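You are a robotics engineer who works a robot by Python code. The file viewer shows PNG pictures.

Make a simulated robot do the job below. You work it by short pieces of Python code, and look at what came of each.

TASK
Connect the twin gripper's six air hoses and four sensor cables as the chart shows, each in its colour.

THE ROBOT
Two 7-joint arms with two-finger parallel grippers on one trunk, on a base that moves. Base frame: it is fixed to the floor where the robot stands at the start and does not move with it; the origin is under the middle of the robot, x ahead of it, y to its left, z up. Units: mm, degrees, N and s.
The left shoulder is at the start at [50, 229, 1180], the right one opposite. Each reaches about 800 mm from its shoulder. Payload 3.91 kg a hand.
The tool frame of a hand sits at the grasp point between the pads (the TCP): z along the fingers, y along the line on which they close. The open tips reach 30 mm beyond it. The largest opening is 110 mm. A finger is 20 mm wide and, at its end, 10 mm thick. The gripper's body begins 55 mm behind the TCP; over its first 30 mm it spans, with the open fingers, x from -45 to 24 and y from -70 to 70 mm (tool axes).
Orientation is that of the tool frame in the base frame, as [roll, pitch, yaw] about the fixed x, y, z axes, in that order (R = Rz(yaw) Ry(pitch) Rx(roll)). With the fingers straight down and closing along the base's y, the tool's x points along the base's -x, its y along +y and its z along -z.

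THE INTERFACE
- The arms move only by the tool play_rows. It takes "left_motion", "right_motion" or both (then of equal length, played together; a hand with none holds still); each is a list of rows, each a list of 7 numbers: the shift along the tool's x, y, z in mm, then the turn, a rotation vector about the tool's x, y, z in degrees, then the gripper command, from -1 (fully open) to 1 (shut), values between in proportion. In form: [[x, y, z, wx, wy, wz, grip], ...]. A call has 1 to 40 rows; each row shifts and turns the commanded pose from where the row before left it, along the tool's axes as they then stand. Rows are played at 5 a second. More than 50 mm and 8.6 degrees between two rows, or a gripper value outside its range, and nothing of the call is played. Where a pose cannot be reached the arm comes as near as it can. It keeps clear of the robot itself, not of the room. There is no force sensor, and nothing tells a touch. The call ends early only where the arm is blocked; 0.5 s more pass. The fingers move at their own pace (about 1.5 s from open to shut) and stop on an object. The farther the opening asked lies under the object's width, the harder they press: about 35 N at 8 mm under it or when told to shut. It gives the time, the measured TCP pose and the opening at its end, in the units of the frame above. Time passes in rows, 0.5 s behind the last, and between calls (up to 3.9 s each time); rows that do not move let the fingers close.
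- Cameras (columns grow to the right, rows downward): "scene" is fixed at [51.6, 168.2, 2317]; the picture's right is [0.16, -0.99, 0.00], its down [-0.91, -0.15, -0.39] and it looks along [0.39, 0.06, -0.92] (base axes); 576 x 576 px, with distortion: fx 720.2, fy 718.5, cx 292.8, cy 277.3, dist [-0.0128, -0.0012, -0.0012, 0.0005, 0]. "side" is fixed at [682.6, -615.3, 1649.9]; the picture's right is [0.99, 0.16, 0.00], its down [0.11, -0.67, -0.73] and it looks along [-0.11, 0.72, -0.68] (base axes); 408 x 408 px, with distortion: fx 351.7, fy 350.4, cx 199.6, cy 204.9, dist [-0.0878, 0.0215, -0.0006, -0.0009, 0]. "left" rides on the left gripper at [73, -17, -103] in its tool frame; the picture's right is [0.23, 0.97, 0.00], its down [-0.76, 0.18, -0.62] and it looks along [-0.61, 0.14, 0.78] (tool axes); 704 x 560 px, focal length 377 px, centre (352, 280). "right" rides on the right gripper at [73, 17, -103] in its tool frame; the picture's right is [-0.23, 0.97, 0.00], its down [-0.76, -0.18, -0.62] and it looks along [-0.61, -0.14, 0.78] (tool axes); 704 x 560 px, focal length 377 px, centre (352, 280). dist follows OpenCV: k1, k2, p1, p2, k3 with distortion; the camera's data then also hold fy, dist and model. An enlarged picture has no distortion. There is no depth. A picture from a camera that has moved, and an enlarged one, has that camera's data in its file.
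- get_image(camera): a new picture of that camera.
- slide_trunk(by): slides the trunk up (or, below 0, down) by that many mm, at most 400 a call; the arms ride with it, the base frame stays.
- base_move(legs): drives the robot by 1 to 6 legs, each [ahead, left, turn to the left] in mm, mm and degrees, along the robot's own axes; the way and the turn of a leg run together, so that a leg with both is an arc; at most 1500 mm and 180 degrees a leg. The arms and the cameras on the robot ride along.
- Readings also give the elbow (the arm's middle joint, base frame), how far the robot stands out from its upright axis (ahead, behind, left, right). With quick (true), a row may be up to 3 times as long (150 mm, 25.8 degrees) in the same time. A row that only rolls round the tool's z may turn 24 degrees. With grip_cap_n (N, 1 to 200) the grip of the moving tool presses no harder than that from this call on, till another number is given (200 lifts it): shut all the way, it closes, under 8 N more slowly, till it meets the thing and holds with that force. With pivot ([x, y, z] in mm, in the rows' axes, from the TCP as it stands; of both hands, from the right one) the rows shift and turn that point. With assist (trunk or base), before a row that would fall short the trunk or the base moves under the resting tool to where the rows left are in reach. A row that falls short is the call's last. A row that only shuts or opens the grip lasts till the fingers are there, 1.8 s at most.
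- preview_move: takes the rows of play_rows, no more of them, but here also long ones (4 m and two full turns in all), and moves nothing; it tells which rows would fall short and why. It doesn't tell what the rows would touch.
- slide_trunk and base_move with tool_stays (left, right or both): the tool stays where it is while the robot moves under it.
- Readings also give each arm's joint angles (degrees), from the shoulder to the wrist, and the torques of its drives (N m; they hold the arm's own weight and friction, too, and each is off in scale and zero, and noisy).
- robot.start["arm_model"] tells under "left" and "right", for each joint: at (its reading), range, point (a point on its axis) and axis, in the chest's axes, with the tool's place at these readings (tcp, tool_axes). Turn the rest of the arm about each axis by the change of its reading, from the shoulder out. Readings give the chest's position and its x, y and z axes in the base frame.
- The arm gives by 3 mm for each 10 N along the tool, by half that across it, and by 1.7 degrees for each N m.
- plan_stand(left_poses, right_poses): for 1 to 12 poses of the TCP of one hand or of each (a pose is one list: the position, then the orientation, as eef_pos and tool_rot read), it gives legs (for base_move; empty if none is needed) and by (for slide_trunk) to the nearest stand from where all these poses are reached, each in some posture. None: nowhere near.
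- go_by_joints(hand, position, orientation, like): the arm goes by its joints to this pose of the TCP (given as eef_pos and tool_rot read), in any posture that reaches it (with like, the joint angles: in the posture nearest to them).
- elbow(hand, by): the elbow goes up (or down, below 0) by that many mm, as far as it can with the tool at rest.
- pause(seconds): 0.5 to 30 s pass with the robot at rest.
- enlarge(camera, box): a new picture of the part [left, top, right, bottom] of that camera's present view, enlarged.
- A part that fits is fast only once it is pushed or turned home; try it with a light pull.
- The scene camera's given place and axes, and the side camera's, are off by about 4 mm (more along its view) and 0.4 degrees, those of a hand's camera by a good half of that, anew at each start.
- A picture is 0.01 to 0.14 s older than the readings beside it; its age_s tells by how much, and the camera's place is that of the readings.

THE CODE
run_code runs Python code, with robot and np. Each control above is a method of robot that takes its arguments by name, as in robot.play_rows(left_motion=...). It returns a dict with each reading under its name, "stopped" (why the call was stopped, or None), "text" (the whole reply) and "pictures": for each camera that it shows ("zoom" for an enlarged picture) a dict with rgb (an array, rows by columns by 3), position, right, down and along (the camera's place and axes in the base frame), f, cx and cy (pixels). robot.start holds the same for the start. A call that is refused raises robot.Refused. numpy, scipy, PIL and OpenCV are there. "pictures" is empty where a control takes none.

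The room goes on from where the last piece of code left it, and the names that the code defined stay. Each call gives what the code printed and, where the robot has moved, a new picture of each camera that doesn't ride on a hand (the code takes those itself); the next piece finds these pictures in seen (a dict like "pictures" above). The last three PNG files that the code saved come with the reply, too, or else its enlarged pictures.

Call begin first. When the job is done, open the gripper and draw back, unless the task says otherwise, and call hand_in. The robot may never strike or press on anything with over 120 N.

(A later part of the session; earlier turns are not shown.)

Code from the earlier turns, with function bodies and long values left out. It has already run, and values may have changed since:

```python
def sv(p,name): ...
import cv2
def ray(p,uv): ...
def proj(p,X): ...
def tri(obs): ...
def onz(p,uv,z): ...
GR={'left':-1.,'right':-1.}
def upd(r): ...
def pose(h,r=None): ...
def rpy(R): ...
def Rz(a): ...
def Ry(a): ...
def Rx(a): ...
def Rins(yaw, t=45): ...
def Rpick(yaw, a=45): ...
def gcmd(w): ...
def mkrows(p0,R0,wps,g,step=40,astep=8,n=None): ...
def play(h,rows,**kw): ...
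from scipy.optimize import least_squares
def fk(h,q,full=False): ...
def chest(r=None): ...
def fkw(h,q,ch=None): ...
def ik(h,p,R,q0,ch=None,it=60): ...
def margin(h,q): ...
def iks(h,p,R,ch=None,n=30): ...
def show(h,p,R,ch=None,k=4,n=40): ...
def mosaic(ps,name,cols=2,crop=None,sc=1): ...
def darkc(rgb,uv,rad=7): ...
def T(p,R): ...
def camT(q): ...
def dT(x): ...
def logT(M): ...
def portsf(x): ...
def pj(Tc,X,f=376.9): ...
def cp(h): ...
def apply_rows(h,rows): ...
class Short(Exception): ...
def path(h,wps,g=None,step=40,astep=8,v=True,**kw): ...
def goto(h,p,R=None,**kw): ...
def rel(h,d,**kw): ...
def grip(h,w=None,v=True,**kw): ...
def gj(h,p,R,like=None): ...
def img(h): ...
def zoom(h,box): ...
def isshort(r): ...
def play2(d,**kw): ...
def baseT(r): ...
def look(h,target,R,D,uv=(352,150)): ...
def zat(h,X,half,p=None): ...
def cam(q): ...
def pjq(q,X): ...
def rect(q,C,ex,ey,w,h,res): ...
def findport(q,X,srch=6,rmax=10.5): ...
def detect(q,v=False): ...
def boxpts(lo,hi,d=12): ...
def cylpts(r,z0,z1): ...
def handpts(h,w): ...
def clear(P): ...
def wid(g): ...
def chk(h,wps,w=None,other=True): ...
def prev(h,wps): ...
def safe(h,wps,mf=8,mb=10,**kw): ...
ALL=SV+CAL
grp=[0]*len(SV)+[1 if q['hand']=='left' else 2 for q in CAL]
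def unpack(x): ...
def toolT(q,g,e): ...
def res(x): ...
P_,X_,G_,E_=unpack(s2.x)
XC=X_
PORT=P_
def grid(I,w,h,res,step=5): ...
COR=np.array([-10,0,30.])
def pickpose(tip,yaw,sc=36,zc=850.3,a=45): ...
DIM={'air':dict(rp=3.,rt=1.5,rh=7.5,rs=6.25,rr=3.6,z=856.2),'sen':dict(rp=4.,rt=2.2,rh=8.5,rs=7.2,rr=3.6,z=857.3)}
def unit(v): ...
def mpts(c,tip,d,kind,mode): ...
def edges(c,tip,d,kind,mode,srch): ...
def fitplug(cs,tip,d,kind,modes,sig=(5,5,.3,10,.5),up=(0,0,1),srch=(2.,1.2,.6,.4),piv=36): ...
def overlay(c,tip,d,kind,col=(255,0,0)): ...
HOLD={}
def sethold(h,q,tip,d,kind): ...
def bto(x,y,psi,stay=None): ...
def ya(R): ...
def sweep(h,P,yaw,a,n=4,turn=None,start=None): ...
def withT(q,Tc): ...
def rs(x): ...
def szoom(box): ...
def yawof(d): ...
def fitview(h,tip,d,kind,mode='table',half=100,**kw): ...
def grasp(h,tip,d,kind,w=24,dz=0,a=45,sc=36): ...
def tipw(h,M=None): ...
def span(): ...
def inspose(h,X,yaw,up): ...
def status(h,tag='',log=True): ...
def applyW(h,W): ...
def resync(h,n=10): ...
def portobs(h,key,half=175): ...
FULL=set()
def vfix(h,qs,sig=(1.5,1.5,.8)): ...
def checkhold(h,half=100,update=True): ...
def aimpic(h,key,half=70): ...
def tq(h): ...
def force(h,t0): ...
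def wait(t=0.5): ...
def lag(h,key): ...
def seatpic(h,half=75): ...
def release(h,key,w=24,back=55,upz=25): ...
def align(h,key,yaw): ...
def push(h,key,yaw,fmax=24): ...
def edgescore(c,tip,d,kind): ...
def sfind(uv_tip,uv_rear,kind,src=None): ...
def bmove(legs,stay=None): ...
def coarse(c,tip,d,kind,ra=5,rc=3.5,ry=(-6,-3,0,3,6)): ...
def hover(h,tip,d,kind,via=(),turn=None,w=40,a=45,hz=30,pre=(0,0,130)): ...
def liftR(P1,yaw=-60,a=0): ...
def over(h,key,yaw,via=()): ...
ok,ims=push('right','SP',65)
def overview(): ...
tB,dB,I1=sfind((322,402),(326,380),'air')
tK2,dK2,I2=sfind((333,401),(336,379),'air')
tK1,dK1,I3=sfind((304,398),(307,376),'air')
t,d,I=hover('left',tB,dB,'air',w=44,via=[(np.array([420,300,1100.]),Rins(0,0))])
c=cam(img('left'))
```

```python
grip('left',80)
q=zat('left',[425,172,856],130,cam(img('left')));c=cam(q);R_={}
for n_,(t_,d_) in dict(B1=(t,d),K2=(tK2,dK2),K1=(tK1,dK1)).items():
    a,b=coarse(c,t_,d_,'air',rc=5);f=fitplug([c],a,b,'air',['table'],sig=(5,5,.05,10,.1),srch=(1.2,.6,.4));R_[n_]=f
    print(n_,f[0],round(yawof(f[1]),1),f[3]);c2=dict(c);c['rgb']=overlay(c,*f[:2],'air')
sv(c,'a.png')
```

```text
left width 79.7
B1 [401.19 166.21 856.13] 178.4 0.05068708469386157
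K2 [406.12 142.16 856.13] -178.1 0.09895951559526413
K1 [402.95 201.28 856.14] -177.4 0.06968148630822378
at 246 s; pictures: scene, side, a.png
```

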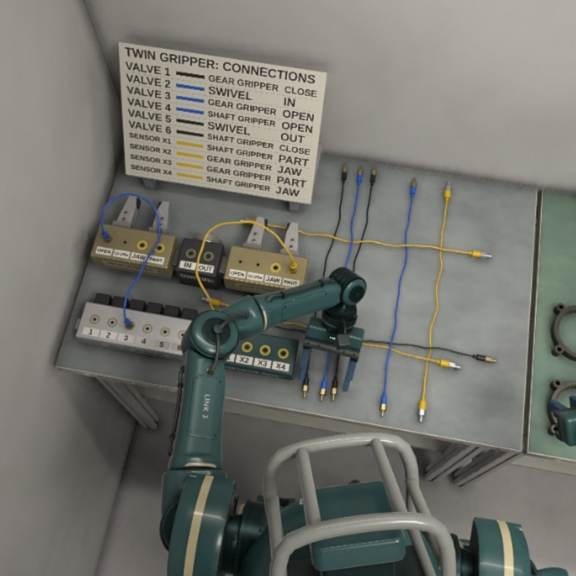

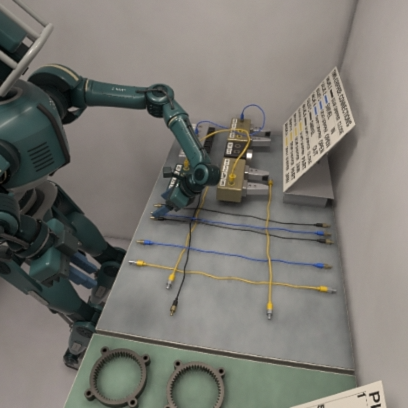

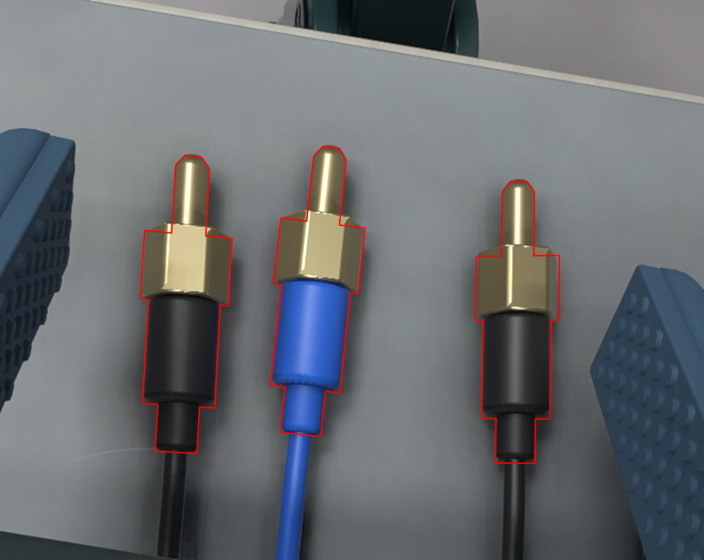

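```python
R=Rpick(180)
def cor(x,y,z,R=R): return np.array([x,y,z])-R@COR
grip('left',20)
safe('left',[(cor(405,169.5,880),R),(cor(405,169.5,851.5),R)],mf=0,mb=3,step=8)
p1=zat('left',[425,160,856],130,cam(img('left')))
P0,_=cp('left');rows=[]
for k in range(1,8):
    rows+=mkrows(P0+[0,-13.5*(k-1)/7,0],R,[(P0+[0,-13.5*k/7,0],R)],gcmd(20+22*k/7))
play2({'left':rows});GR['left']=gcmd(42)
safe('left',[(cor(405,156,885),R),(cor(437,165,880),R)],mf=0,mb=3,step=15)
grip('left',60)
p2=zat('left',[425,160,856],130,cam(img('left')));mosaic([p1,p2],'a.png',sc=.7)
```

```text
left width 19.9
 left [419.1 169.5 879.8] err [-0.9  1.2  0.8] [ 0.5 -0.1 -0.1] w 19.9 q 84 16 -111 76 128 -92 53 elb 400 396 1138
 left [451.1 165.  908.3] err [-1.7  0.9  1.3] [ 0.  -0.1  0.1] w 41.9 q 85 14 -109 68 129 -98 50 elb 404 382 1147
left width 59.9
at 253 s; pictures: scene, side, a.png
```

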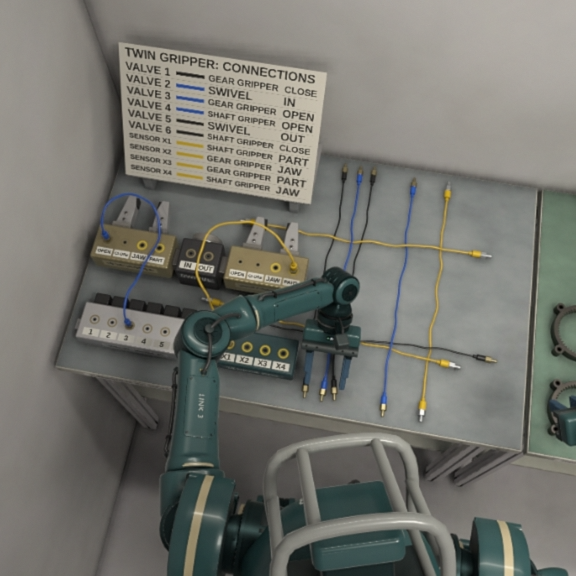

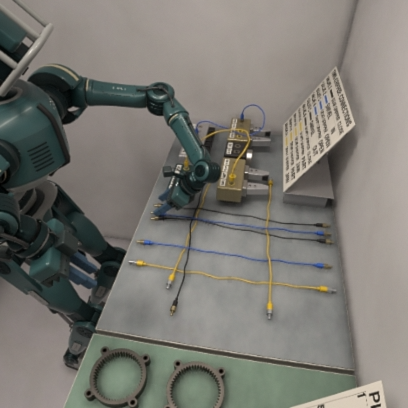

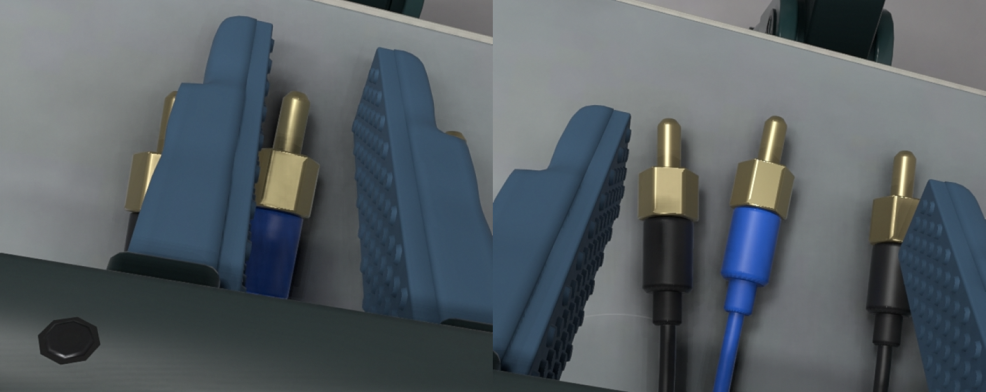

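```python
c=cam(p2)
for n_ in('B1','K2'):
    a,b=coarse(c,*R_[n_][:2],'air',rc=6,ry=(-9,-6,-3,0,3,6,9));f=fitplug([c],a,b,'air',['table'],sig=(5,5,.05,10,.1),srch=(1.2,.6,.4));R_[n_]=f;print(n_,f[0],round(yawof(f[1]),1),f[3])
tk=R_['K2'][0];R=Rins(0,0);P=np.array([tk[0]-1.5,tk[1]-1,851.5+30])
safe('left',[(np.array([440,150,950.]),Rpick(180,30)),(P+[0,0,40],R)],g=gcmd(16))
safe('left',[(P,R)],mf=0,step=10)
p1=zat('left',tk+[15,8,0],110,cam(img('left')))
grip('left')
path('left',[P+[0,0,2],P+[4,-34,2],P+[4,-34,0]],step=8)
grip('left',18)
rel('left',[0,0,50])
mosaic([p1,zat('left',tk+[15,0,0],150,cam(img('left')))],'a.png',sc=.7)
```

```text
B1 [402.32 166.28 856.08] 178.2 0.06088749781745667
K2 [409.36 141.91 856.1 ] -173.8 0.12305919909441392
 left [407.9 140.9 921.5] err [-1.2  1.1  2.2] [ 0.1 -0.1  0.1] w 16.0 q 104 20 -116 114 94 -66 91 elb 392 413 1236
 left [407.9 140.9 881.5] err [-0.9  1.6  0.4] [0.2 0.  0. ] w 16.0 q 98 18 -120 112 88 -62 92 elb 399 406 1215
left width 4.5
 left [411.9 106.9 881.5] err [-1.1  1.2  0.6] [ 0.2  0.1 -0. ] w 4.5 q 97 12 -118 106 89 -63 93 elb 406 376 1211
left width 18.6
 left [411.9 106.9 931.5] err [-0.8  0.9  1.5] [ 0.2  0.1 -0. ] w 18.6 q 102 14 -113 109 95 -68 92 elb 402 386 1236
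at 260 s; pictures: scene, side, a.png
```

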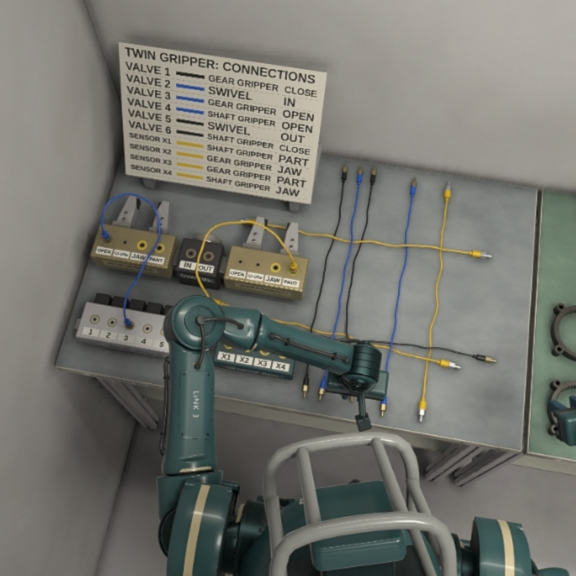

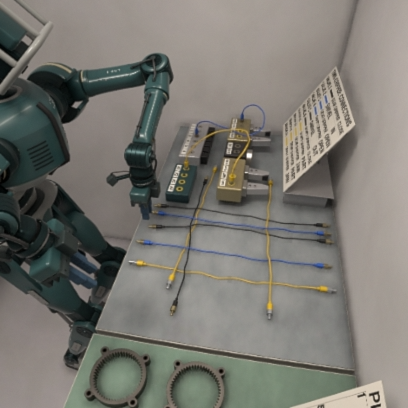

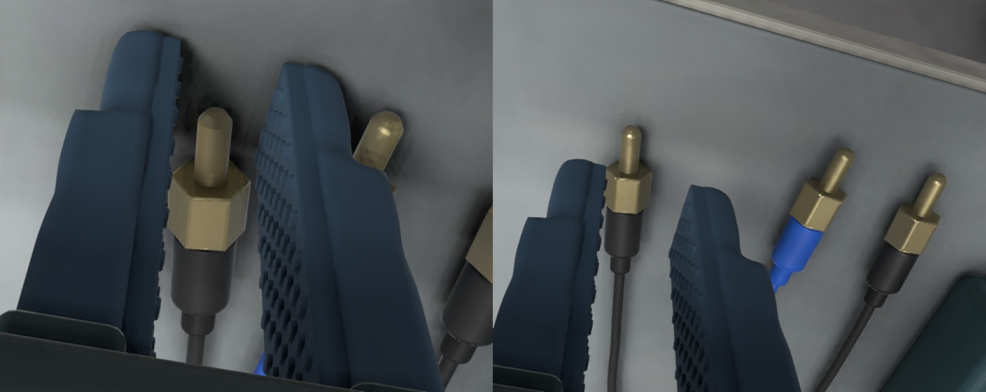

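```python
t,d,I=hover('left',R_['B1'][0],unit([*R_['B1'][1][:2],0]),'air',w=40,pre=(0,0,90))
I2=grasp('left',t,d,'air',w=23)
mosaic([I,I2],'a.png',sc=.5)
def pull_in(y,base,x=370,z=1080):
    P,R=cp('left')
    safe('left',[(P+[0,0,40],R),([410,y,1020],Rpick(180,30)),([x,y,z],Rins(0,0))],mf=0,step=25)
    bto(*base,'left')
    safe('left',[([x-10,y+20,1010],Rins(0,-20))],step=25)
pull_in(165,(80,100,30))
sv(szoom([280,160,436,316]),'b.png')
```

```text
left [452.4 164.7 968.6] err [-1.4  0.1  1.9] [-0.1 -0.2  0.3] w 40.5 q 91 15 -106 71 132 -103 53 elb 403 388 1181
 left [452.4 164.7 948.6] err [0.2 0.1 1.3] [-0.  -0.2  0.3] w 40.5 q 89 15 -107 70 130 -102 52 elb 402 388 1168
 left [452.4 164.7 908.6] err [0.2 0.6 2.7] [ 0.1 -0.1  0.2] w 40.5 q 85 13 -109 66 128 -99 49 elb 405 378 1147
resync left 10 [-0.8   0.81  1.26  0.1  -0.06  0.08]
hover fit [399.9 170.4 856.2] 175.8 moved [-2.4  4.2  0.1] res 0.025 free z -1.56
 left [450.  166.8 894.6] err [ 0.6 -1.2 -0.1] [ 0.1 -0.2  0.1] w 23.4 q 83 12 -110 65 126 -99 46 elb 405 371 1141
fit [400.4 171.2 856.1] yaw 175.8 x [-0.39 -0.79 -0.01  0.02 -0.08] res 0.07 48
 free fit [ 0.41 -0.07 -1.06 -0.06 -0.03]
 left [450.4 167.5 878.6] err [ 0.3  0.3 -0.3] [ 0.1 -0.2  0. ] w 23.4 q 82 11 -110 63 125 -98 45 elb 403 367 1132
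fit [400.2 171.1 856.1] yaw 175.7 x [ 0.22  0.15 -0.01 -0.1  -0.05] res 0.039 48
 free fit [ 0.17 -0.04 -0.37  0.   -0.03]
left width 10.6
fit [400.  171.3 856.1] yaw 176.0 x [ 0.15 -0.35 -0.01  0.27 -0.04] res 0.036 26
 free fit [-0.05 -0.35  0.35  0.7  -0.58]
hold left [19.8   0.09 51.63] [ 0.7  -0.    0.71]
 left [ 370.  165. 1080.] err [-1.  -0.9  0.1] [0.2 0.2 0.1] w 10.6 q 120 29 -101 122 114 -80 89 elb 344 460 1312
base [77.1, 101.1, 29.9] z 1179.2 out [397.0, 295.0, 295.0, 602.0] []
 left [ 370.  165. 1080.] err [-0.8 -1.1 -0.2] [0.1 0.1 0.1] w 10.6 q 115 -1 -93 104 114 -81 72 elb 262 445 1309
 right [ 558.1  -31.4 1100. ] err [1.  3.4 2.4] [0.  0.3 0.2] w 25.9 q 73 101 -55 134 98 -72 15 elb 358 -359 1204
 left [ 360.  185. 1010.] err [-1.2 -0.  -0.5] [-0.1  0.1  0.1] w 10.6 q 103 -2 -100 96 120 -87 64 elb 285 442 1244
at 276 s; pictures: scene, side, a.png, b.png
```

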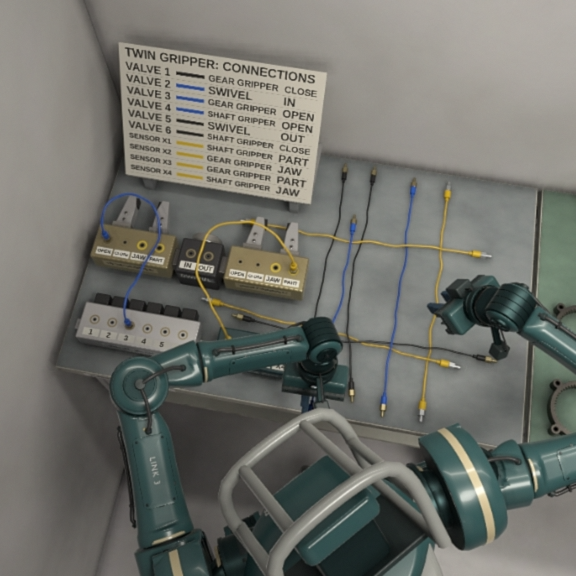

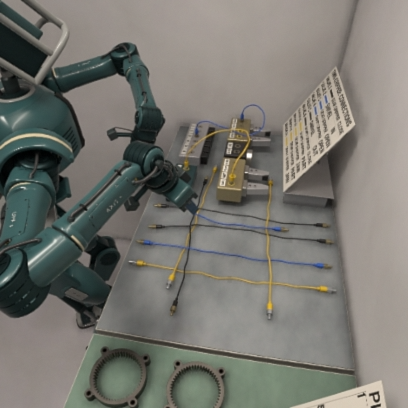

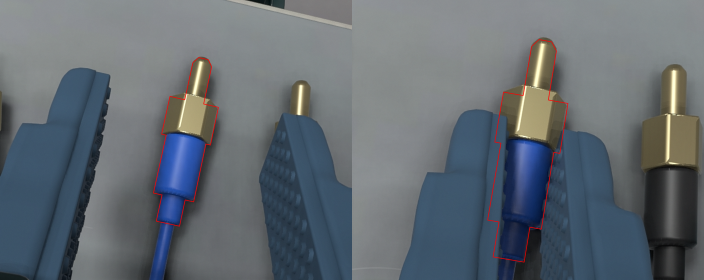

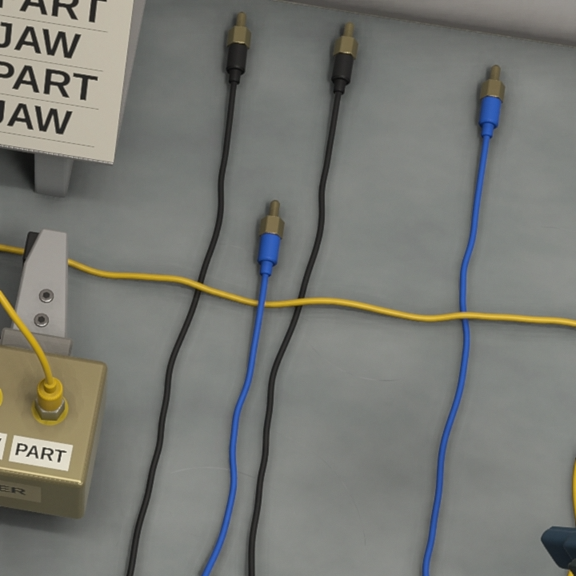

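```python
_clear0=clear
def clear(P):
    b=_clear0(P)
    for k in FULL:
        X=PORT[k];dr=np.hypot(P[:,0]-X[0],P[:,1]-X[1])-8;dz=P[:,2]-X[2]-42
        d=(np.hypot(np.maximum(dr,0),np.maximum(dz,0))+np.minimum(np.maximum(dr,dz),0)).min()
        if d<b[0]: b=(round(float(d),1),'plug '+k)
    return b
tf,df,I0=sfind((354.5,214),(352,234),'air')
t,d,I=hover('right',tf,df,'air',pre=(-20,-50,130))
I2=grasp('right',t,d,'air',w=22)
mosaic([I,I2],'a.png',sc=.5)
```

```text
plug [843.3 154.9 856.2] 0.4 score 32 res 0.06
 right [ 773.2  104.5 1008.6] err [ 0.7  0.9 -0.1] [-0.1  0.4  0. ] w 39.9 q 84 52 -90 95 43 -75 -101 elb 530 -175 1164
 right [793.2 154.5 948.6] err [0.7 3.1 0.1] [-0.2  0.5 -0. ] w 39.9 q 79 41 -91 80 38 -69 -98 elb 538 -115 1135
 right [793.2 154.5 908.6] err [-1.   1.6 -1.8] [-0.1  0.4 -0. ] w 39.9 q 75 40 -92 77 35 -66 -95 elb 538 -109 1118
resync right 4 [-0.19  2.03 -0.25 -0.13  0.4  -0.  ]
hover fit [844.3 156.7 856.2] 0.7 moved [1.  1.8 0. ] res 0.055 free z -1.17
 right [794.2 156.  894.6] err [-0.2 -1.9  0.5] [-0.1 -0.1  0.1] w 21.9 q 74 39 -92 76 33 -64 -94 elb 538 -108 1114
fit [844.4 156.7 856.1] yaw 0.6 x [ 0.08  0.14 -0.   -0.16 -0.09] res 0.108 48
 free fit [ 0.1   0.02 -0.21  0.02 -0.08]
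 right [794.3 156.2 878.6] err [ 0.2 -0.7 -0.1] [-0.1 -0.1  0.2] w 21.9 q 72 38 -93 75 32 -62 -94 elb 536 -104 1105
fit [844.1 156.8 856.1] yaw 0.7 x [-0.28  0.04 -0.01  0.12 -0.09] res 0.049 48
 free fit [ 0.43  0.11 -0.97  0.02 -0.05]
right width 10.9
fit [844.2 156.9 856. ] yaw 0.7 x [ 0.1   0.02 -0.01  0.05 -0.08] res 0.031 26
 free fit [ 0.29  0.21 -0.5  -0.23 -0.5 ]
hold right [19.36 -0.17 51.29] [ 0.7  -0.    0.71]
at 286 s; pictures: scene, side, a.png
```

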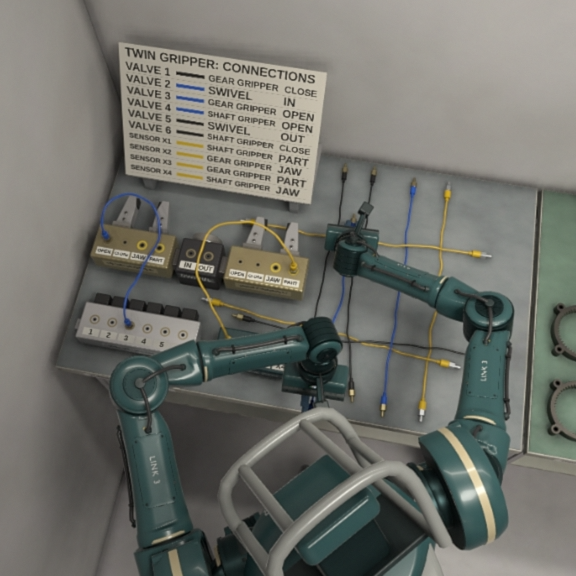

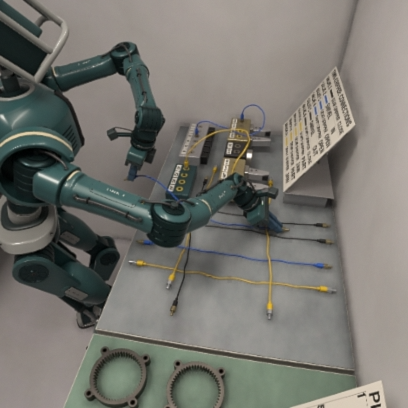

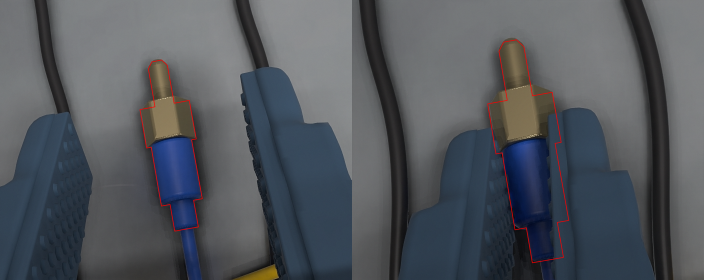

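```python
liftR([700,110,1130])
safe('left',[([360,250,1130],Rins(0,0)),([400,380,1170],Rins(15,30))],step=25);print(span())
safe('right',sweep('right',[620,230,1180],-130,-40),step=25);print(span())
def over(h,key,yaw,via=(),back=0,hi=45,top=90):
    P,R=inspose(h,PORT[key],yaw,hi);b=-back*np.array([np.cos(np.radians(yaw)),np.sin(np.radians(yaw)),0])
    safe(h,list(via)+[(P+b+[0,0,top-hi],R)],step=25);safe(h,[(P+b,R),(P,R)] if back else [(P,R)],step=20,mf=3,mb=5);resync(h)
    P,R=inspose(h,PORT[key],yaw,-14);print('seat clearance',chk(h,[(P,R)],24))
    if len(HOLD)==2: print('span',span())
over('left','V4',10,via=[(np.array([430,520,1120.]),Rins(10,40))])
q2,I=align('left','V4',10)
mosaic([q2,I],'a.png',sc=.6)
```

```text
right [ 700.  110. 1130.] err [-0.8 -1.   0.5] [-0.2 -0.1  0. ] w 10.9 q 100 43 -80 72 92 -108 -60 elb 541 -128 1227
span 349
 left [ 400.  380. 1170.] err [-0.9  0.1 -1.5] [0.3 0.1 0.1] w 10.6 q 122 37 -94 121 92 -80 70 elb 112 582 1323
379
 right [ 620.  230. 1180.] err [-0.8 -0.9 -0.2] [ 0.6 -0.3  0.1] w 10.9 q 98 47 -74 107 76 -79 41 elb 537 -149 1221
255
 left [ 463.8  542.8 1036. ] err [-1.9  0.4 -1.4] [0.  0.2 0. ] w 10.5 q 100 55 -105 111 60 -48 51 elb 52 628 1212
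 left [463.8 542.8 991. ] err [ 0.6  0.2 -0.9] [0.  0.1 0. ] w 10.5 q 92 54 -105 110 50 -44 55 elb 61 628 1197
resync left 5 [-1.29  0.03 -0.89  0.02  0.12  0.06]
seat clearance ((7.5, 'plug V3'), (62.8, 'valve'), 291)
span 385
hold check free [-1.34 -0.3   4.09  0.41 -1.35] 0.048 tied [ 0.2  -0.64  0.01  0.24  0.08] 0.079
vfix [['V2', 'V4', 'V5'], ['V2', 'V4', 'V5']] [ 0.2  -0.81  0.25] sd [0.16 0.07 0.12] cost 14.4
vfix [['V2', 'V4', 'V5']] [-0.02  0.42  0.09] sd [0.17 0.06 0.12] cost 7.2
at 304 s; pictures: scene, side, a.png
```

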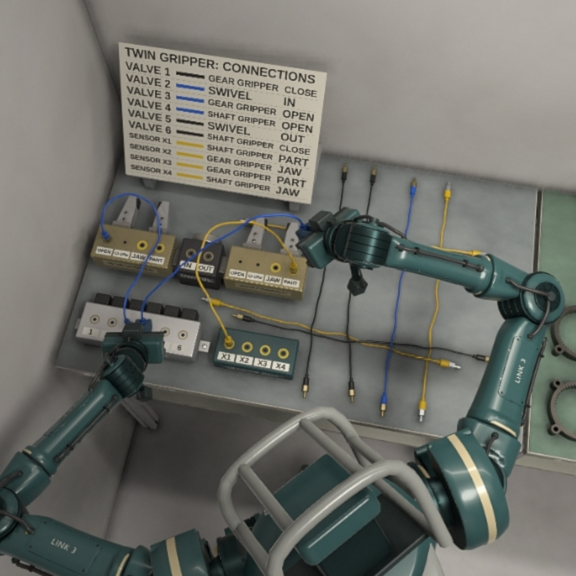

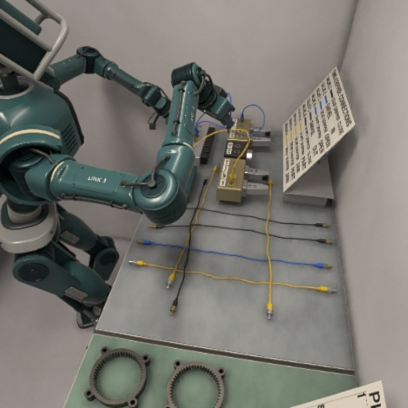

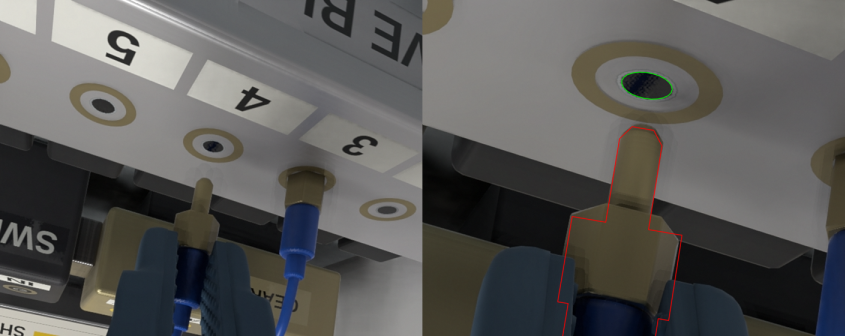

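```python
ok,ims=push('left','V4',10)
if ok:
    release('left','V4',w=22);ims=[ims[-1],zat('left',PORT['V4']+[0,0,20],110,cam(img('left')))['rgb']]
    safe('left',[([370,530,1040],Rins(15,35)),([300,520,1130],Rins(30,10))])
    over('right','SO',38,back=60,hi=32,top=130)
    ims.append(img('right'))
mosaic(ims,'a.png',cols=3,sc=.55);overview()
```

```text
-3 d3 F2,2,-1 | -8 d5.9 F1,1,5 | -13 d10 F1,1,7 | -17 d10.7 F-1,1,11 | -20 d14.6 F-1,1,12 | -23 d14.2 F-4,1,16 | -26 d14.4 F-6,1,21
  pull -14 depth 13.8 F [1.6 0.6 0.8]
  pull -8 depth 13.5 F [  5.7   1.7 -10.3]
 left [409.8 532.2 957.2] err [ 0.9 -1.2 -1.1] [-0.  -0.1  0.3] w 22.6 q 82 62 -99 120 40 -47 58 elb 12 634 1160
 left [ 300.  520. 1130.] err [-0.1  0.2  0.3] [ 0.2 -0.1 -0.2] w 22.6 q 112 62 -88 118 101 -98 57 elb 7 630 1243
 right [ 587.5  328.9 1110.6] err [ 0.1 -1.3  0.1] [0.  0.  0.2] w 10.9 q 91 28 -79 104 52 -83 67 elb 546 -43 1190
 right [ 634.8  365.8 1012.6] err [-1.8 -0.8  1.3] [-0.1  0.1  0.3] w 10.9 q 82 23 -86 89 43 -68 65 elb 540 -17 1145
resync right 9 [-0.66 -0.75  0.17  0.01 -0.02  0.1 ]
seat clearance ((8.1, 'grip'), (19.6, 'plug SP'), 208)
at 322 s; pictures: scene, side, a.png, b.png
```

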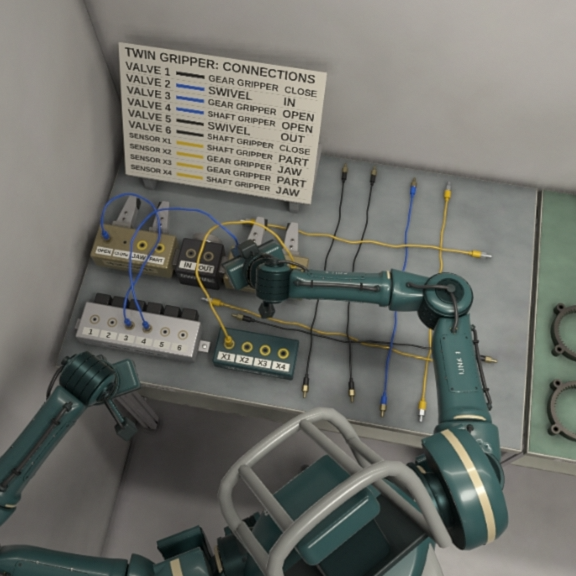

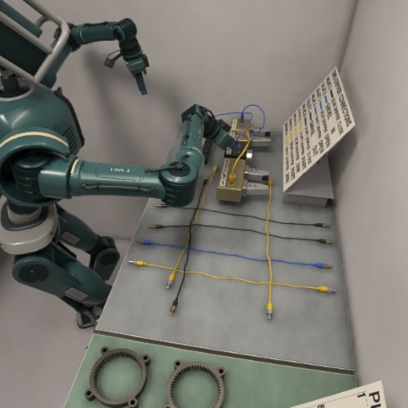

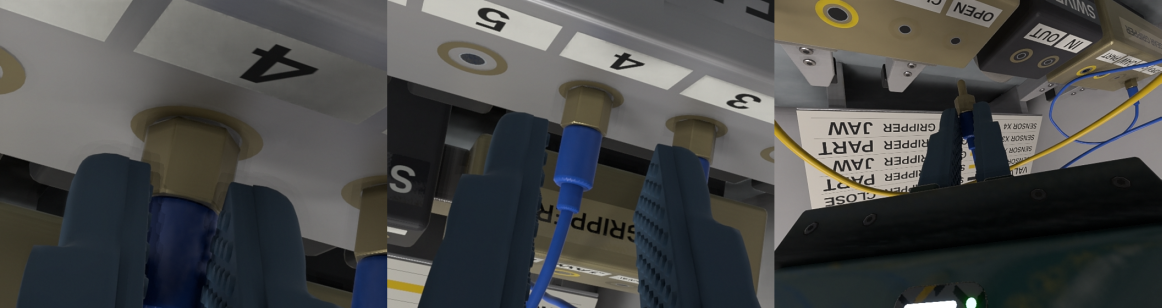

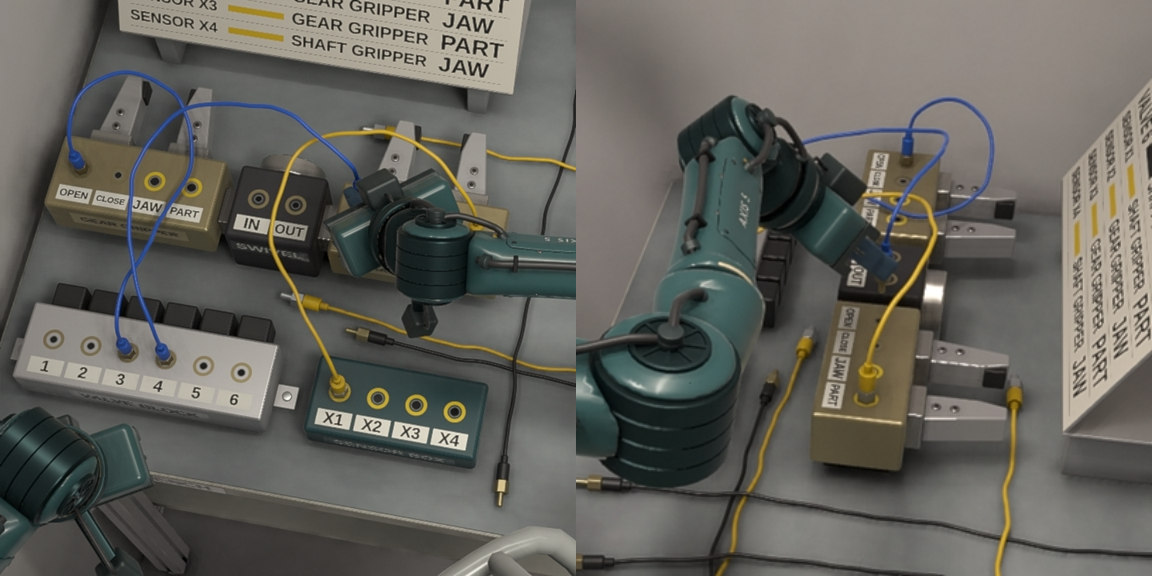

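```python
q2,I=align('right','SO',38)
ok,ims=push('right','SO',38)
ims=[I,ims[-1]]
if ok:
    release('right','SO',w=22,back=70,upz=35);ims.append(zat('right',PORT['SO']+[0,0,20],110,cam(img('right')))['rgb'])
    safe('right',[([570,300,1110],Rins(40,40)),([550,-30,1120],Rins(50,30))])
mosaic(ims,'a.png',cols=3,sc=.5);overview()
```

```text
hold check free [-2.02 -0.92  5.86  1.45 -2.97] 0.029 tied [ 0.1   0.23 -0.    0.29 -0.03] 0.057
vfix [['OUT', 'SO', 'SC'], ['OUT', 'SO', 'SC']] [ 0.11 -0.71  0.25] sd [0.18 0.1  0.14] cost 12.2
vfix [['OUT', 'SO', 'SC']] [0.04 0.06 0.15] sd [0.15 0.09 0.12] cost 5.5
-3 d2.9 F-0,-1,2 | -8 d6.3 F-0,-1,4 | -13 d8.3 F-0,-2,8 | -17 d9.4 F-0,-2,11 | -20 d14.2 F-0,-4,11 | -23 d14.5 F-0,-4,14 | -26 d14.7 F-0,-4,18
  pull -14 depth 14.3 F [0.8 0.9 2.2]
  pull -8 depth 13.9 F [ 0.5  1.9 -8.2]
 right [ 579.9  322.4 1001.7] err [-1.7  1.4 -2.2] [-0.2  0.1 -0. ] w 21.8 q 80 29 -87 107 39 -76 74 elb 544 -52 1132
 right [ 550.  -30. 1120.] err [-1.1  1.8 -2.8] [-0.  -0.2  0.1] w 21.8 q 85 100 -61 134 99 -78 17 elb 361 -357 1190
at 342 s; pictures: scene, side, a.png, b.png
```

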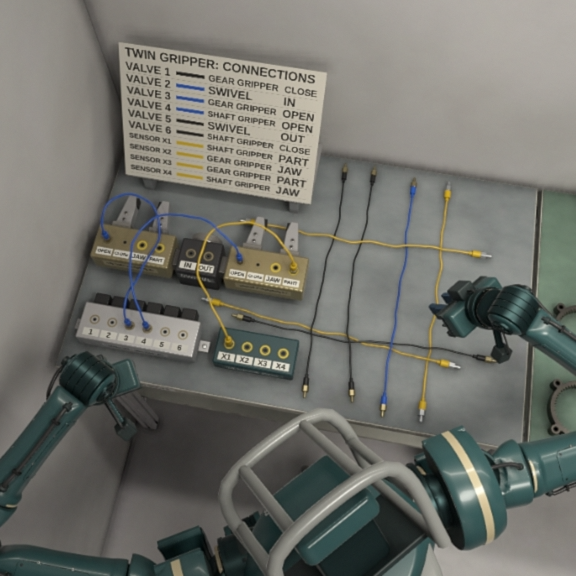

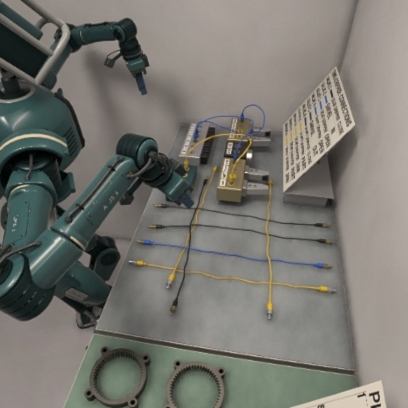

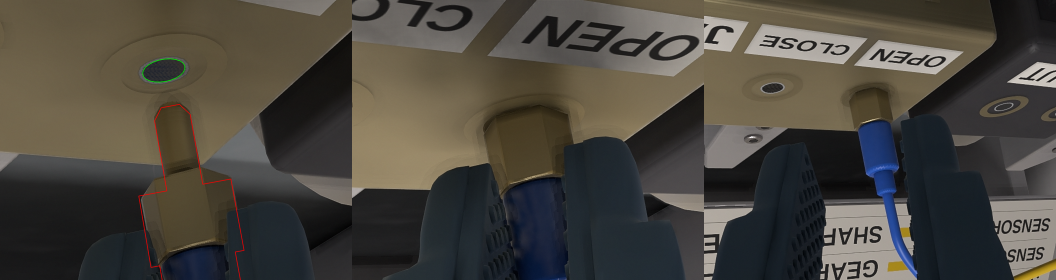

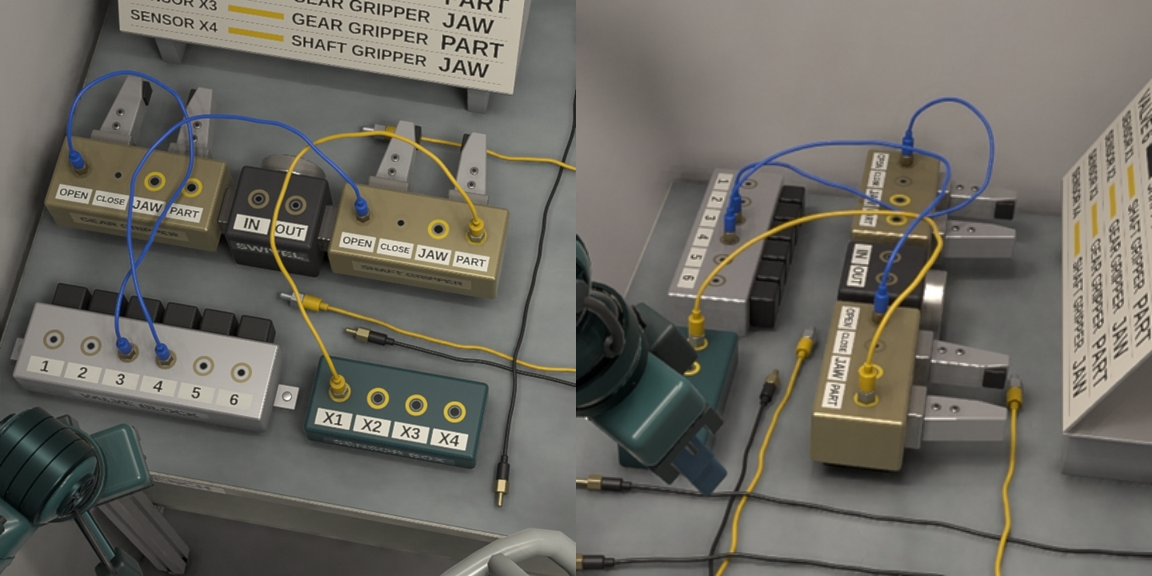

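```python
t3,d3,I1=sfind((492,256.5),(470,253),'sen')
# labels as landmarks, from the survey pictures
TT=[toolT(q,G_[g],e) for q,g,e in zip(ALL,grp,E_)]
ex=Rz(-1.16)@[1,0,0];LM={};TPL={};tiles=[]
for k,X in PORT.items():
    C=X-ex*23.5;best=None
    for q,M in zip(ALL,TT):
        if k not in q['det']: continue
        c=withT(q,M@XC[q['hand']]);u=pjq(c,C+np.array([[9,17,0],[-9,17,0],[9,-17,0],[-9,-17,0]]))
        if u.min()<2 or u[:,0].max()>702 or u[:,1].max()>290: continue
        v=C-c['position'];s_=-v[2]/np.linalg.norm(v)**2/np.linalg.norm(v)**.5
        if best is None or s_>best[0]: best=(s_,c,onz(c,q['det'][k],X[2])-X)
    if best:
        LM['L'+k]=C;TPL['L'+k]=rect(best[1],C+best[2],[0,-1,0],[-1,0,0],32,16,.25);tiles.append(TPL['L'+k])
mosaic(tiles,'a.png',cols=7);print(list(LM))
P,R=pickpose(t3,yawof(d3));show('right',P,R,k=4)
```

```text
plug [ 783.7 -160.6  857.3] -95.0 score 40 res 0.15
['LV1', 'LV2', 'LV3', 'LV4', 'LV5', 'LV6', 'LX1', 'LX2', 'LX3', 'LX4', 'LGO', 'LGC', 'LGJ', 'LGP', 'LIN', 'LOUT', 'LSO', 'LSC', 'LSJ', 'LSP']
right [ 788. -111.  879.] 21
   m 28 q [64.  5. 62. 34. 84. 87. 95.] elb [ 502.   29. 1056.]
   m 28 q [ 64.   5.  62.  34. -96. -87. -85.] elb [ 502.   29. 1056.]
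   m 26 q [  70.    3.   80.   34. -115.  -81.  -84.] elb [ 506.   41. 1076.]
   m 22 q [ 59.   9.  40.  34. 106.  93.  95.] elb [ 501.    8. 1037.]
at 342 s; pictures: a.png
```

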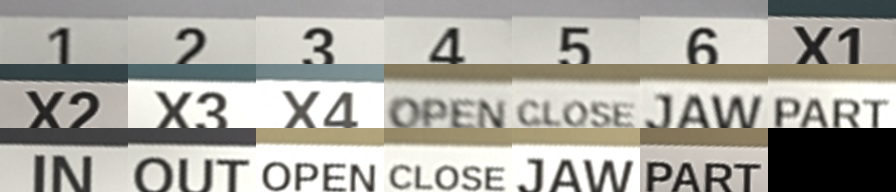

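```python
LM={};TPL={}
for k,X in PORT.items():
    C=X-ex*28;best=None
    for q,M in zip(ALL,TT):
        if k not in q['det']: continue
        c=withT(q,M@XC[q['hand']]);u=pjq(c,C+np.array([[9,17,0],[-9,17,0],[9,-17,0],[-9,-17,0]]))
        if u.min()<2 or u[:,0].max()>702 or u[:,1].max()>290: continue
        v=C-c['position'];s_=-v[2]/np.linalg.norm(v)**2.5
        if best is None or s_>best[0]: best=(s_,c,onz(c,q['det'][k],X[2])-X)
    if best: LM['L'+k]=C;TPL['L'+k]=rect(best[1],C+best[2],[0,-1,0],[-1,0,0],30,18,.25)
def findlabel(c,k):
    I=rect(c,LM[k],[0,-1,0],[-1,0,0],38,26,.25);g=lambda a:cv2.GaussianBlur(cv2.cvtColor(a,cv2.COLOR_RGB2GRAY).astype(np.float32),(0,0),1.2)
    m=cv2.matchTemplate(g(I),g(TPL[k]),cv2.TM_CCOEFF_NORMED);j,i=np.unravel_index(m.argmax(),m.shape)
    if not(0<i<m.shape[1]-1 and 0<j<m.shape[0]-1): return None,0
    sub=lambda a,b,c_:(a-c_)/(2*(a-2*b+c_))
    di=(i+sub(*m[j,i-1:i+2])-16)*.25;dj=(j+sub(*m[j-1:j+2,i])-16)*.25
    return LM[k]+np.array([-dj,-di,0]),m.max()
def portobs(h,key,half=190):
    c=cam(img(h));uv=pjq(c,PORT[key])[0];u0=np.clip(uv[0],half,704-half)
    q=zoom(h,[u0-half,0,u0+half,2*half*560/704]);c=cam(q);o={}
    for k,X in PORT.items():
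        if np.linalg.norm(X-PORT[key])>100 or (X-c['position'])@c['along']<30: continue
        u=pjq(c,X+np.array([[9,0,0],[-9,0,0],[0,9,0],[0,-9,0]]))
        if k not in FULL and not(u.min()<0 or u[:,0].max()>704 or u[:,1].max()>560):
            Y,s_=findport(c,X,srch=5,rmax=7.5)
            if s_<.25:o[k]=pjq(c,Y)[0]
        u=pjq(c,LM['L'+k]+np.array([[9,15,0],[-9,15,0],[9,-15,0],[-9,-15,0]]))
        if not(u.min()<0 or u[:,0].max()>704 or u[:,1].max()>560):
            Y,s_=findlabel(c,'L'+k)
            if s_>.85:o['L'+k]=pjq(c,Y)[0]
    q['det']=o;return q
def vfix(h,qs,sig=(1.5,1.5,.8)):
    def rs(x):
        r=[]
        for i,q in enumerate(qs):
            c=cam(q);e=x[3+3*i:6+3*i]
            for k,u in q['det'].items():
                X=PORT[k] if k in PORT else LM[k];r+=list((pjq(c,X-x[:3]-e)[0]-u)/((.35 if k in PORT else .7)*q['f']/754))
        return np.r_[r,x[:3]/sig,x[3:]/.3]
    o=least_squares(rs,np.zeros(3+3*len(qs)),loss='soft_l1');x=o.x[:3]+o.x[-3:]
    cov=np.linalg.inv(o.jac.T@o.jac);J=np.zeros((3,len(o.x)));J[:,:3]=np.eye(3);J[:,-3:]+=np.eye(3)
    print('vfix',[' '.join(q['det']) for q in qs],x,'sd',np.sqrt(np.diag(J@cov@J.T)),'cost',round(o.cost,1))
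    W=T(x,np.eye(3));applyW(h,W)
    for q in qs:q['cm']=W@q['cm']
    return x
# test on the last alignment picture
c=cam(q2)
for k in('SC','SO','OUT','IN'):
    Y,s_=findlabel(c,'L'+k);print(k,None if Y is None else Y-LM['L'+k],round(s_,2),findport(c,PORT[k],5,7.5)[0]-PORT[k])
bto(90,100,36)
t,d,I=hover('right',t3,d3,'sen',pre=(-30,0,130))
sv({'rgb':I},'a.png')
```

```text
SC [-0.01  0.09  0.  ] 0.94 [-0.24 -0.02  0.  ]
SO [0.13 0.16 0.  ] 0.92 [0.04 0.05 0.  ]
OUT [0.72 0.65 0.  ] 0.5 [0.66 0.56 0.  ]
IN None 0 [ 1.   -4.95  0.  ]
base [90.3, 102.7, 36.2] z 1178.3 out [435.0, 295.0, 553.0, 602.0] []
 left [ 265.5  541.6 1130. ] err [ 0.1 -0.8  0.6] [ 0.4  0.  -0.1] w 22.6 q 114 62 -90 118 101 -97 57 elb -36 616 1245
 right [ 570.5   20.1 1120. ] err [ 1.3  0.4 -1. ] [ 0.1 -0.2  0.1] w 21.8 q 85 100 -61 134 99 -78 17 elb 416 -329 1191
 right [ 758.1 -110.7 1008.6] err [ 0.9  1.  -0.5] [-0.  -0.1 -0. ] w 39.6 q 98 62 -109 73 68 -114 -43 elb 552 -175 1190
 right [ 788.1 -110.7  948.6] err [-0.2  1.4 -2.2] [-0.  -0.1 -0. ] w 39.6 q 89 55 -109 59 68 -105 -46 elb 564 -140 1165
 right [ 788.1 -110.7  908.6] err [ 0.3  0.7 -1. ] [-0.1 -0.1 -0.1] w 39.6 q 86 53 -112 56 70 -100 -44 elb 565 -130 1152
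resync right 4 [ 0.6   0.85 -0.96  0.01 -0.05 -0.01]
hover fit [ 785.1 -158.6  857.3] -91.2 moved [1.4 2.  0. ] res 0.063 free z -1.98
at 349 s; pictures: scene, side, a.png
```

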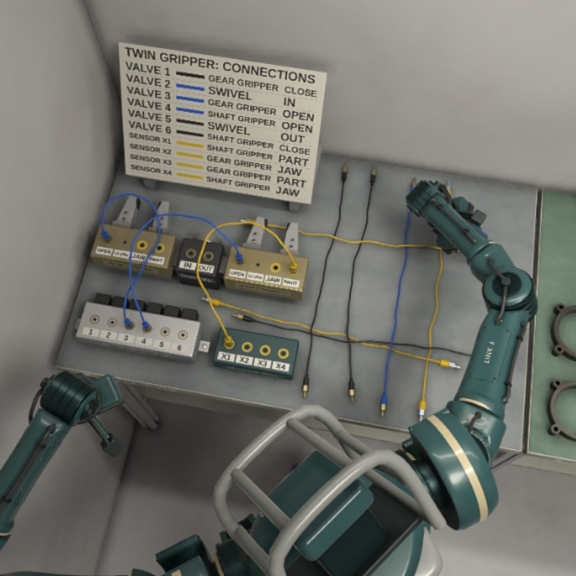

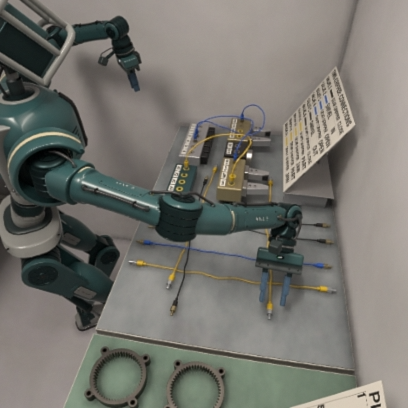

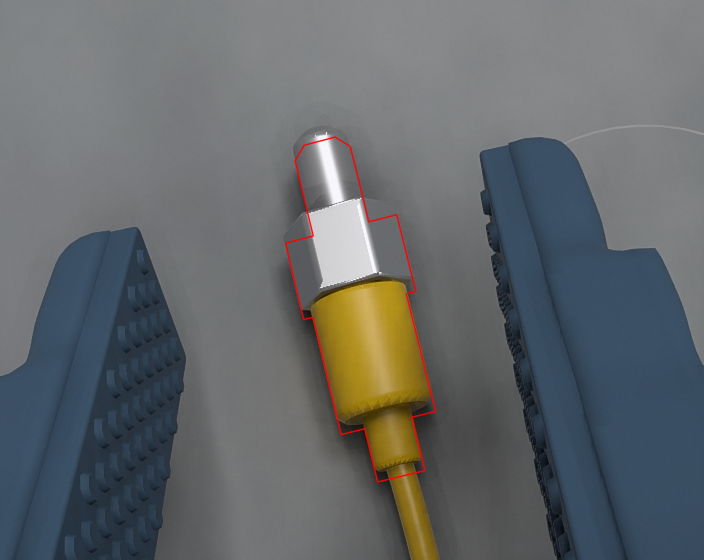

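```python
_mp0=mpts
def mpts(c,tip,d,kind,mode):
    o=_mp0(c,tip,d,kind,mode)
    if mode!='hand':
        D=DIM[kind];v=c['position']-tip;e=unit(v-d*(v@d));n=np.cross(d,e);sg=-1 if (c['position']-(tip-48*d))@d<0 else 1
        x=[]
        for s_,r_,lats in((51.8,D['rr']-.3,(2.7,2.9)),(43.7,D['rs']-.5,(4.5,4.8,5.1))):
            for l in lats:
                for k in(1,-1): x.append((tip-d*s_+n*l*k+sg*e*np.sqrt(r_**2-l*l),d,'col') if kind=='sen' else (tip-d*s_+n*l*k+sg*e*np.sqrt(r_**2-l*l),d))
        o=x+o
    return o
f,q=fitview('right',t,d,'sen',sig=(5,5,.05,10,.1),srch=(2,1.2,.6,.4));I=overlay(cam(q),*f[:2],'sen')
I2=grasp('right',f[0],unit([*f[1][:2],0]),'sen',w=26)
mosaic([I,I2],'a.png',sc=.5)
P,R=cp('right')
safe('right',[(P+[0,-10,45],R),([770,-250,950],Rpick(-90,35)),([740,-370,960],Rpick(-100,25))],mf=0,step=20)
sv(szoom([230,160,486,416]),'b.png')
```

```text
fit [ 785.1 -159.1  857.3] yaw -91.2 x [ 0.46 -0.01 -0.    0.02 -0.07] res 0.061 54
 right [ 786.1 -109.   894.6] err [ 0.7 -0.1  0.1] [ 0.1 -0.1 -0. ] w 25.9 q 83 53 -112 58 69 -96 -44 elb 563 -134 1154
fit [ 786.2 -159.8  857.2] yaw -91.1 x [ 0.68  1.07  0.01  0.08 -0.05] res 0.071 57
 free fit [-0.09 -0.03  0.35 -0.   -0.08]
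 right [ 787.2 -109.7  878.6] err [ 0.4 -1.3 -0.3] [ 0.1 -0.1 -0.1] w 25.9 q 81 52 -112 56 69 -95 -44 elb 563 -127 1144
fit [ 786.1 -159.1  857.2] yaw -90.9 x [-0.71 -0.29  0.    0.27 -0.05] res 0.05 57
 free fit [-0.02 -0.01  0.1   0.   -0.06]
right width 12.6
fit [ 786.1 -159.4  857.2] yaw -91.1 x [ 0.29  0.14 -0.01 -0.23 -0.07] res 0.057 23
 free fit [ 0.15  0.17 -0.15  0.32 -4.81]
hold right [20.    0.12 50.31] [ 0.71 -0.    0.71]
 right [ 740. -370.  960.] err [0.3 0.1 1.6] [-0.2 -0.3 -0. ] w 12.8 q 92 91 -102 61 71 -88 -72 elb 456 -300 1178
at 355 s; pictures: scene, side, a.png, b.png
```

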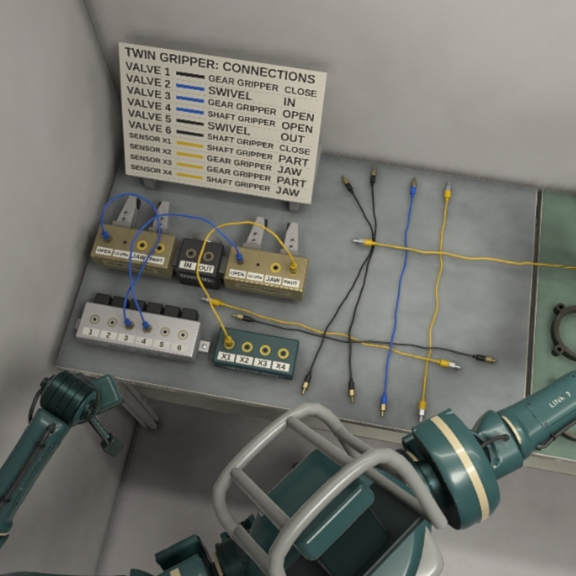

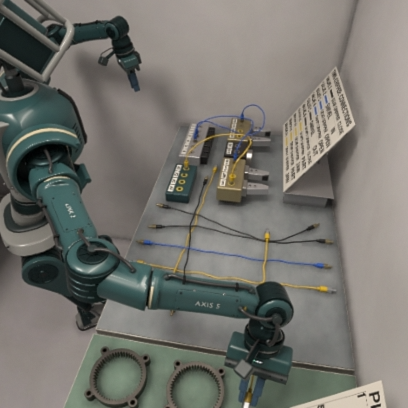

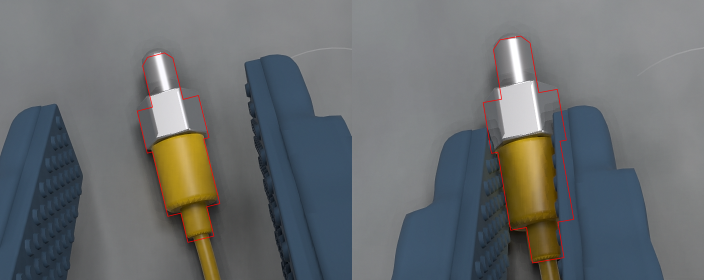

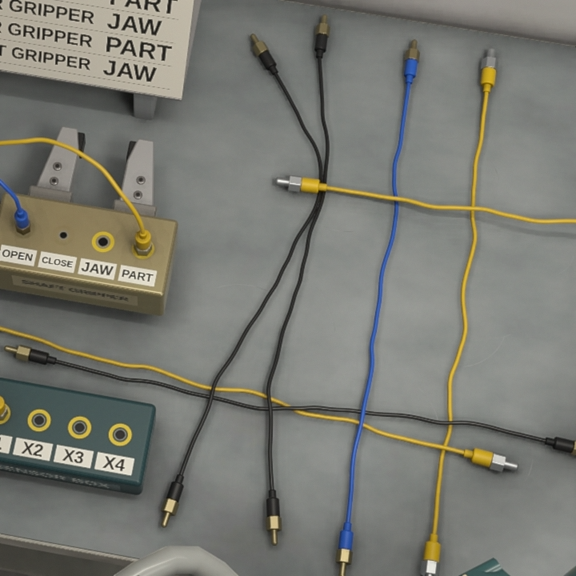

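```python
def rear(h): t_,d_=tipw(h);return t_-52*d_
print(np.linalg.norm(rear('right')-[785,98,857]))
safe('right',[([720,-315,1100],Rpick(-105,10)),([700,-200,1220],Rpick(-110,0)),([690,-150,1270],Rpick(-115,0))],step=25)
print(np.linalg.norm(rear('right')-[785,98,857]))
safe('right',[([620,-200,1270],Rpick(-125,0))],step=15)
mosaic([szoom([280,170,460,350]),cv2.resize(zoom('side',[160,150,340,330])['rgb'],(576,576))],'b.png')
```

```text
468.31209644647834
 right [ 690. -150. 1270.] err [ 1.2  0.4 -0.3] [0.1 0.2 0.1] w 12.8 q 1 125 6 72 122 -107 -41 elb 427 -253 1364
470.7756440252279
 right [ 620. -200. 1270.] err [-1.2 -1.1  0. ] [0.1 0.  0.3] w 12.8 q 26 130 -16 86 126 -106 -34 elb 349 -291 1368
at 363 s; pictures: scene, side, b.png
```

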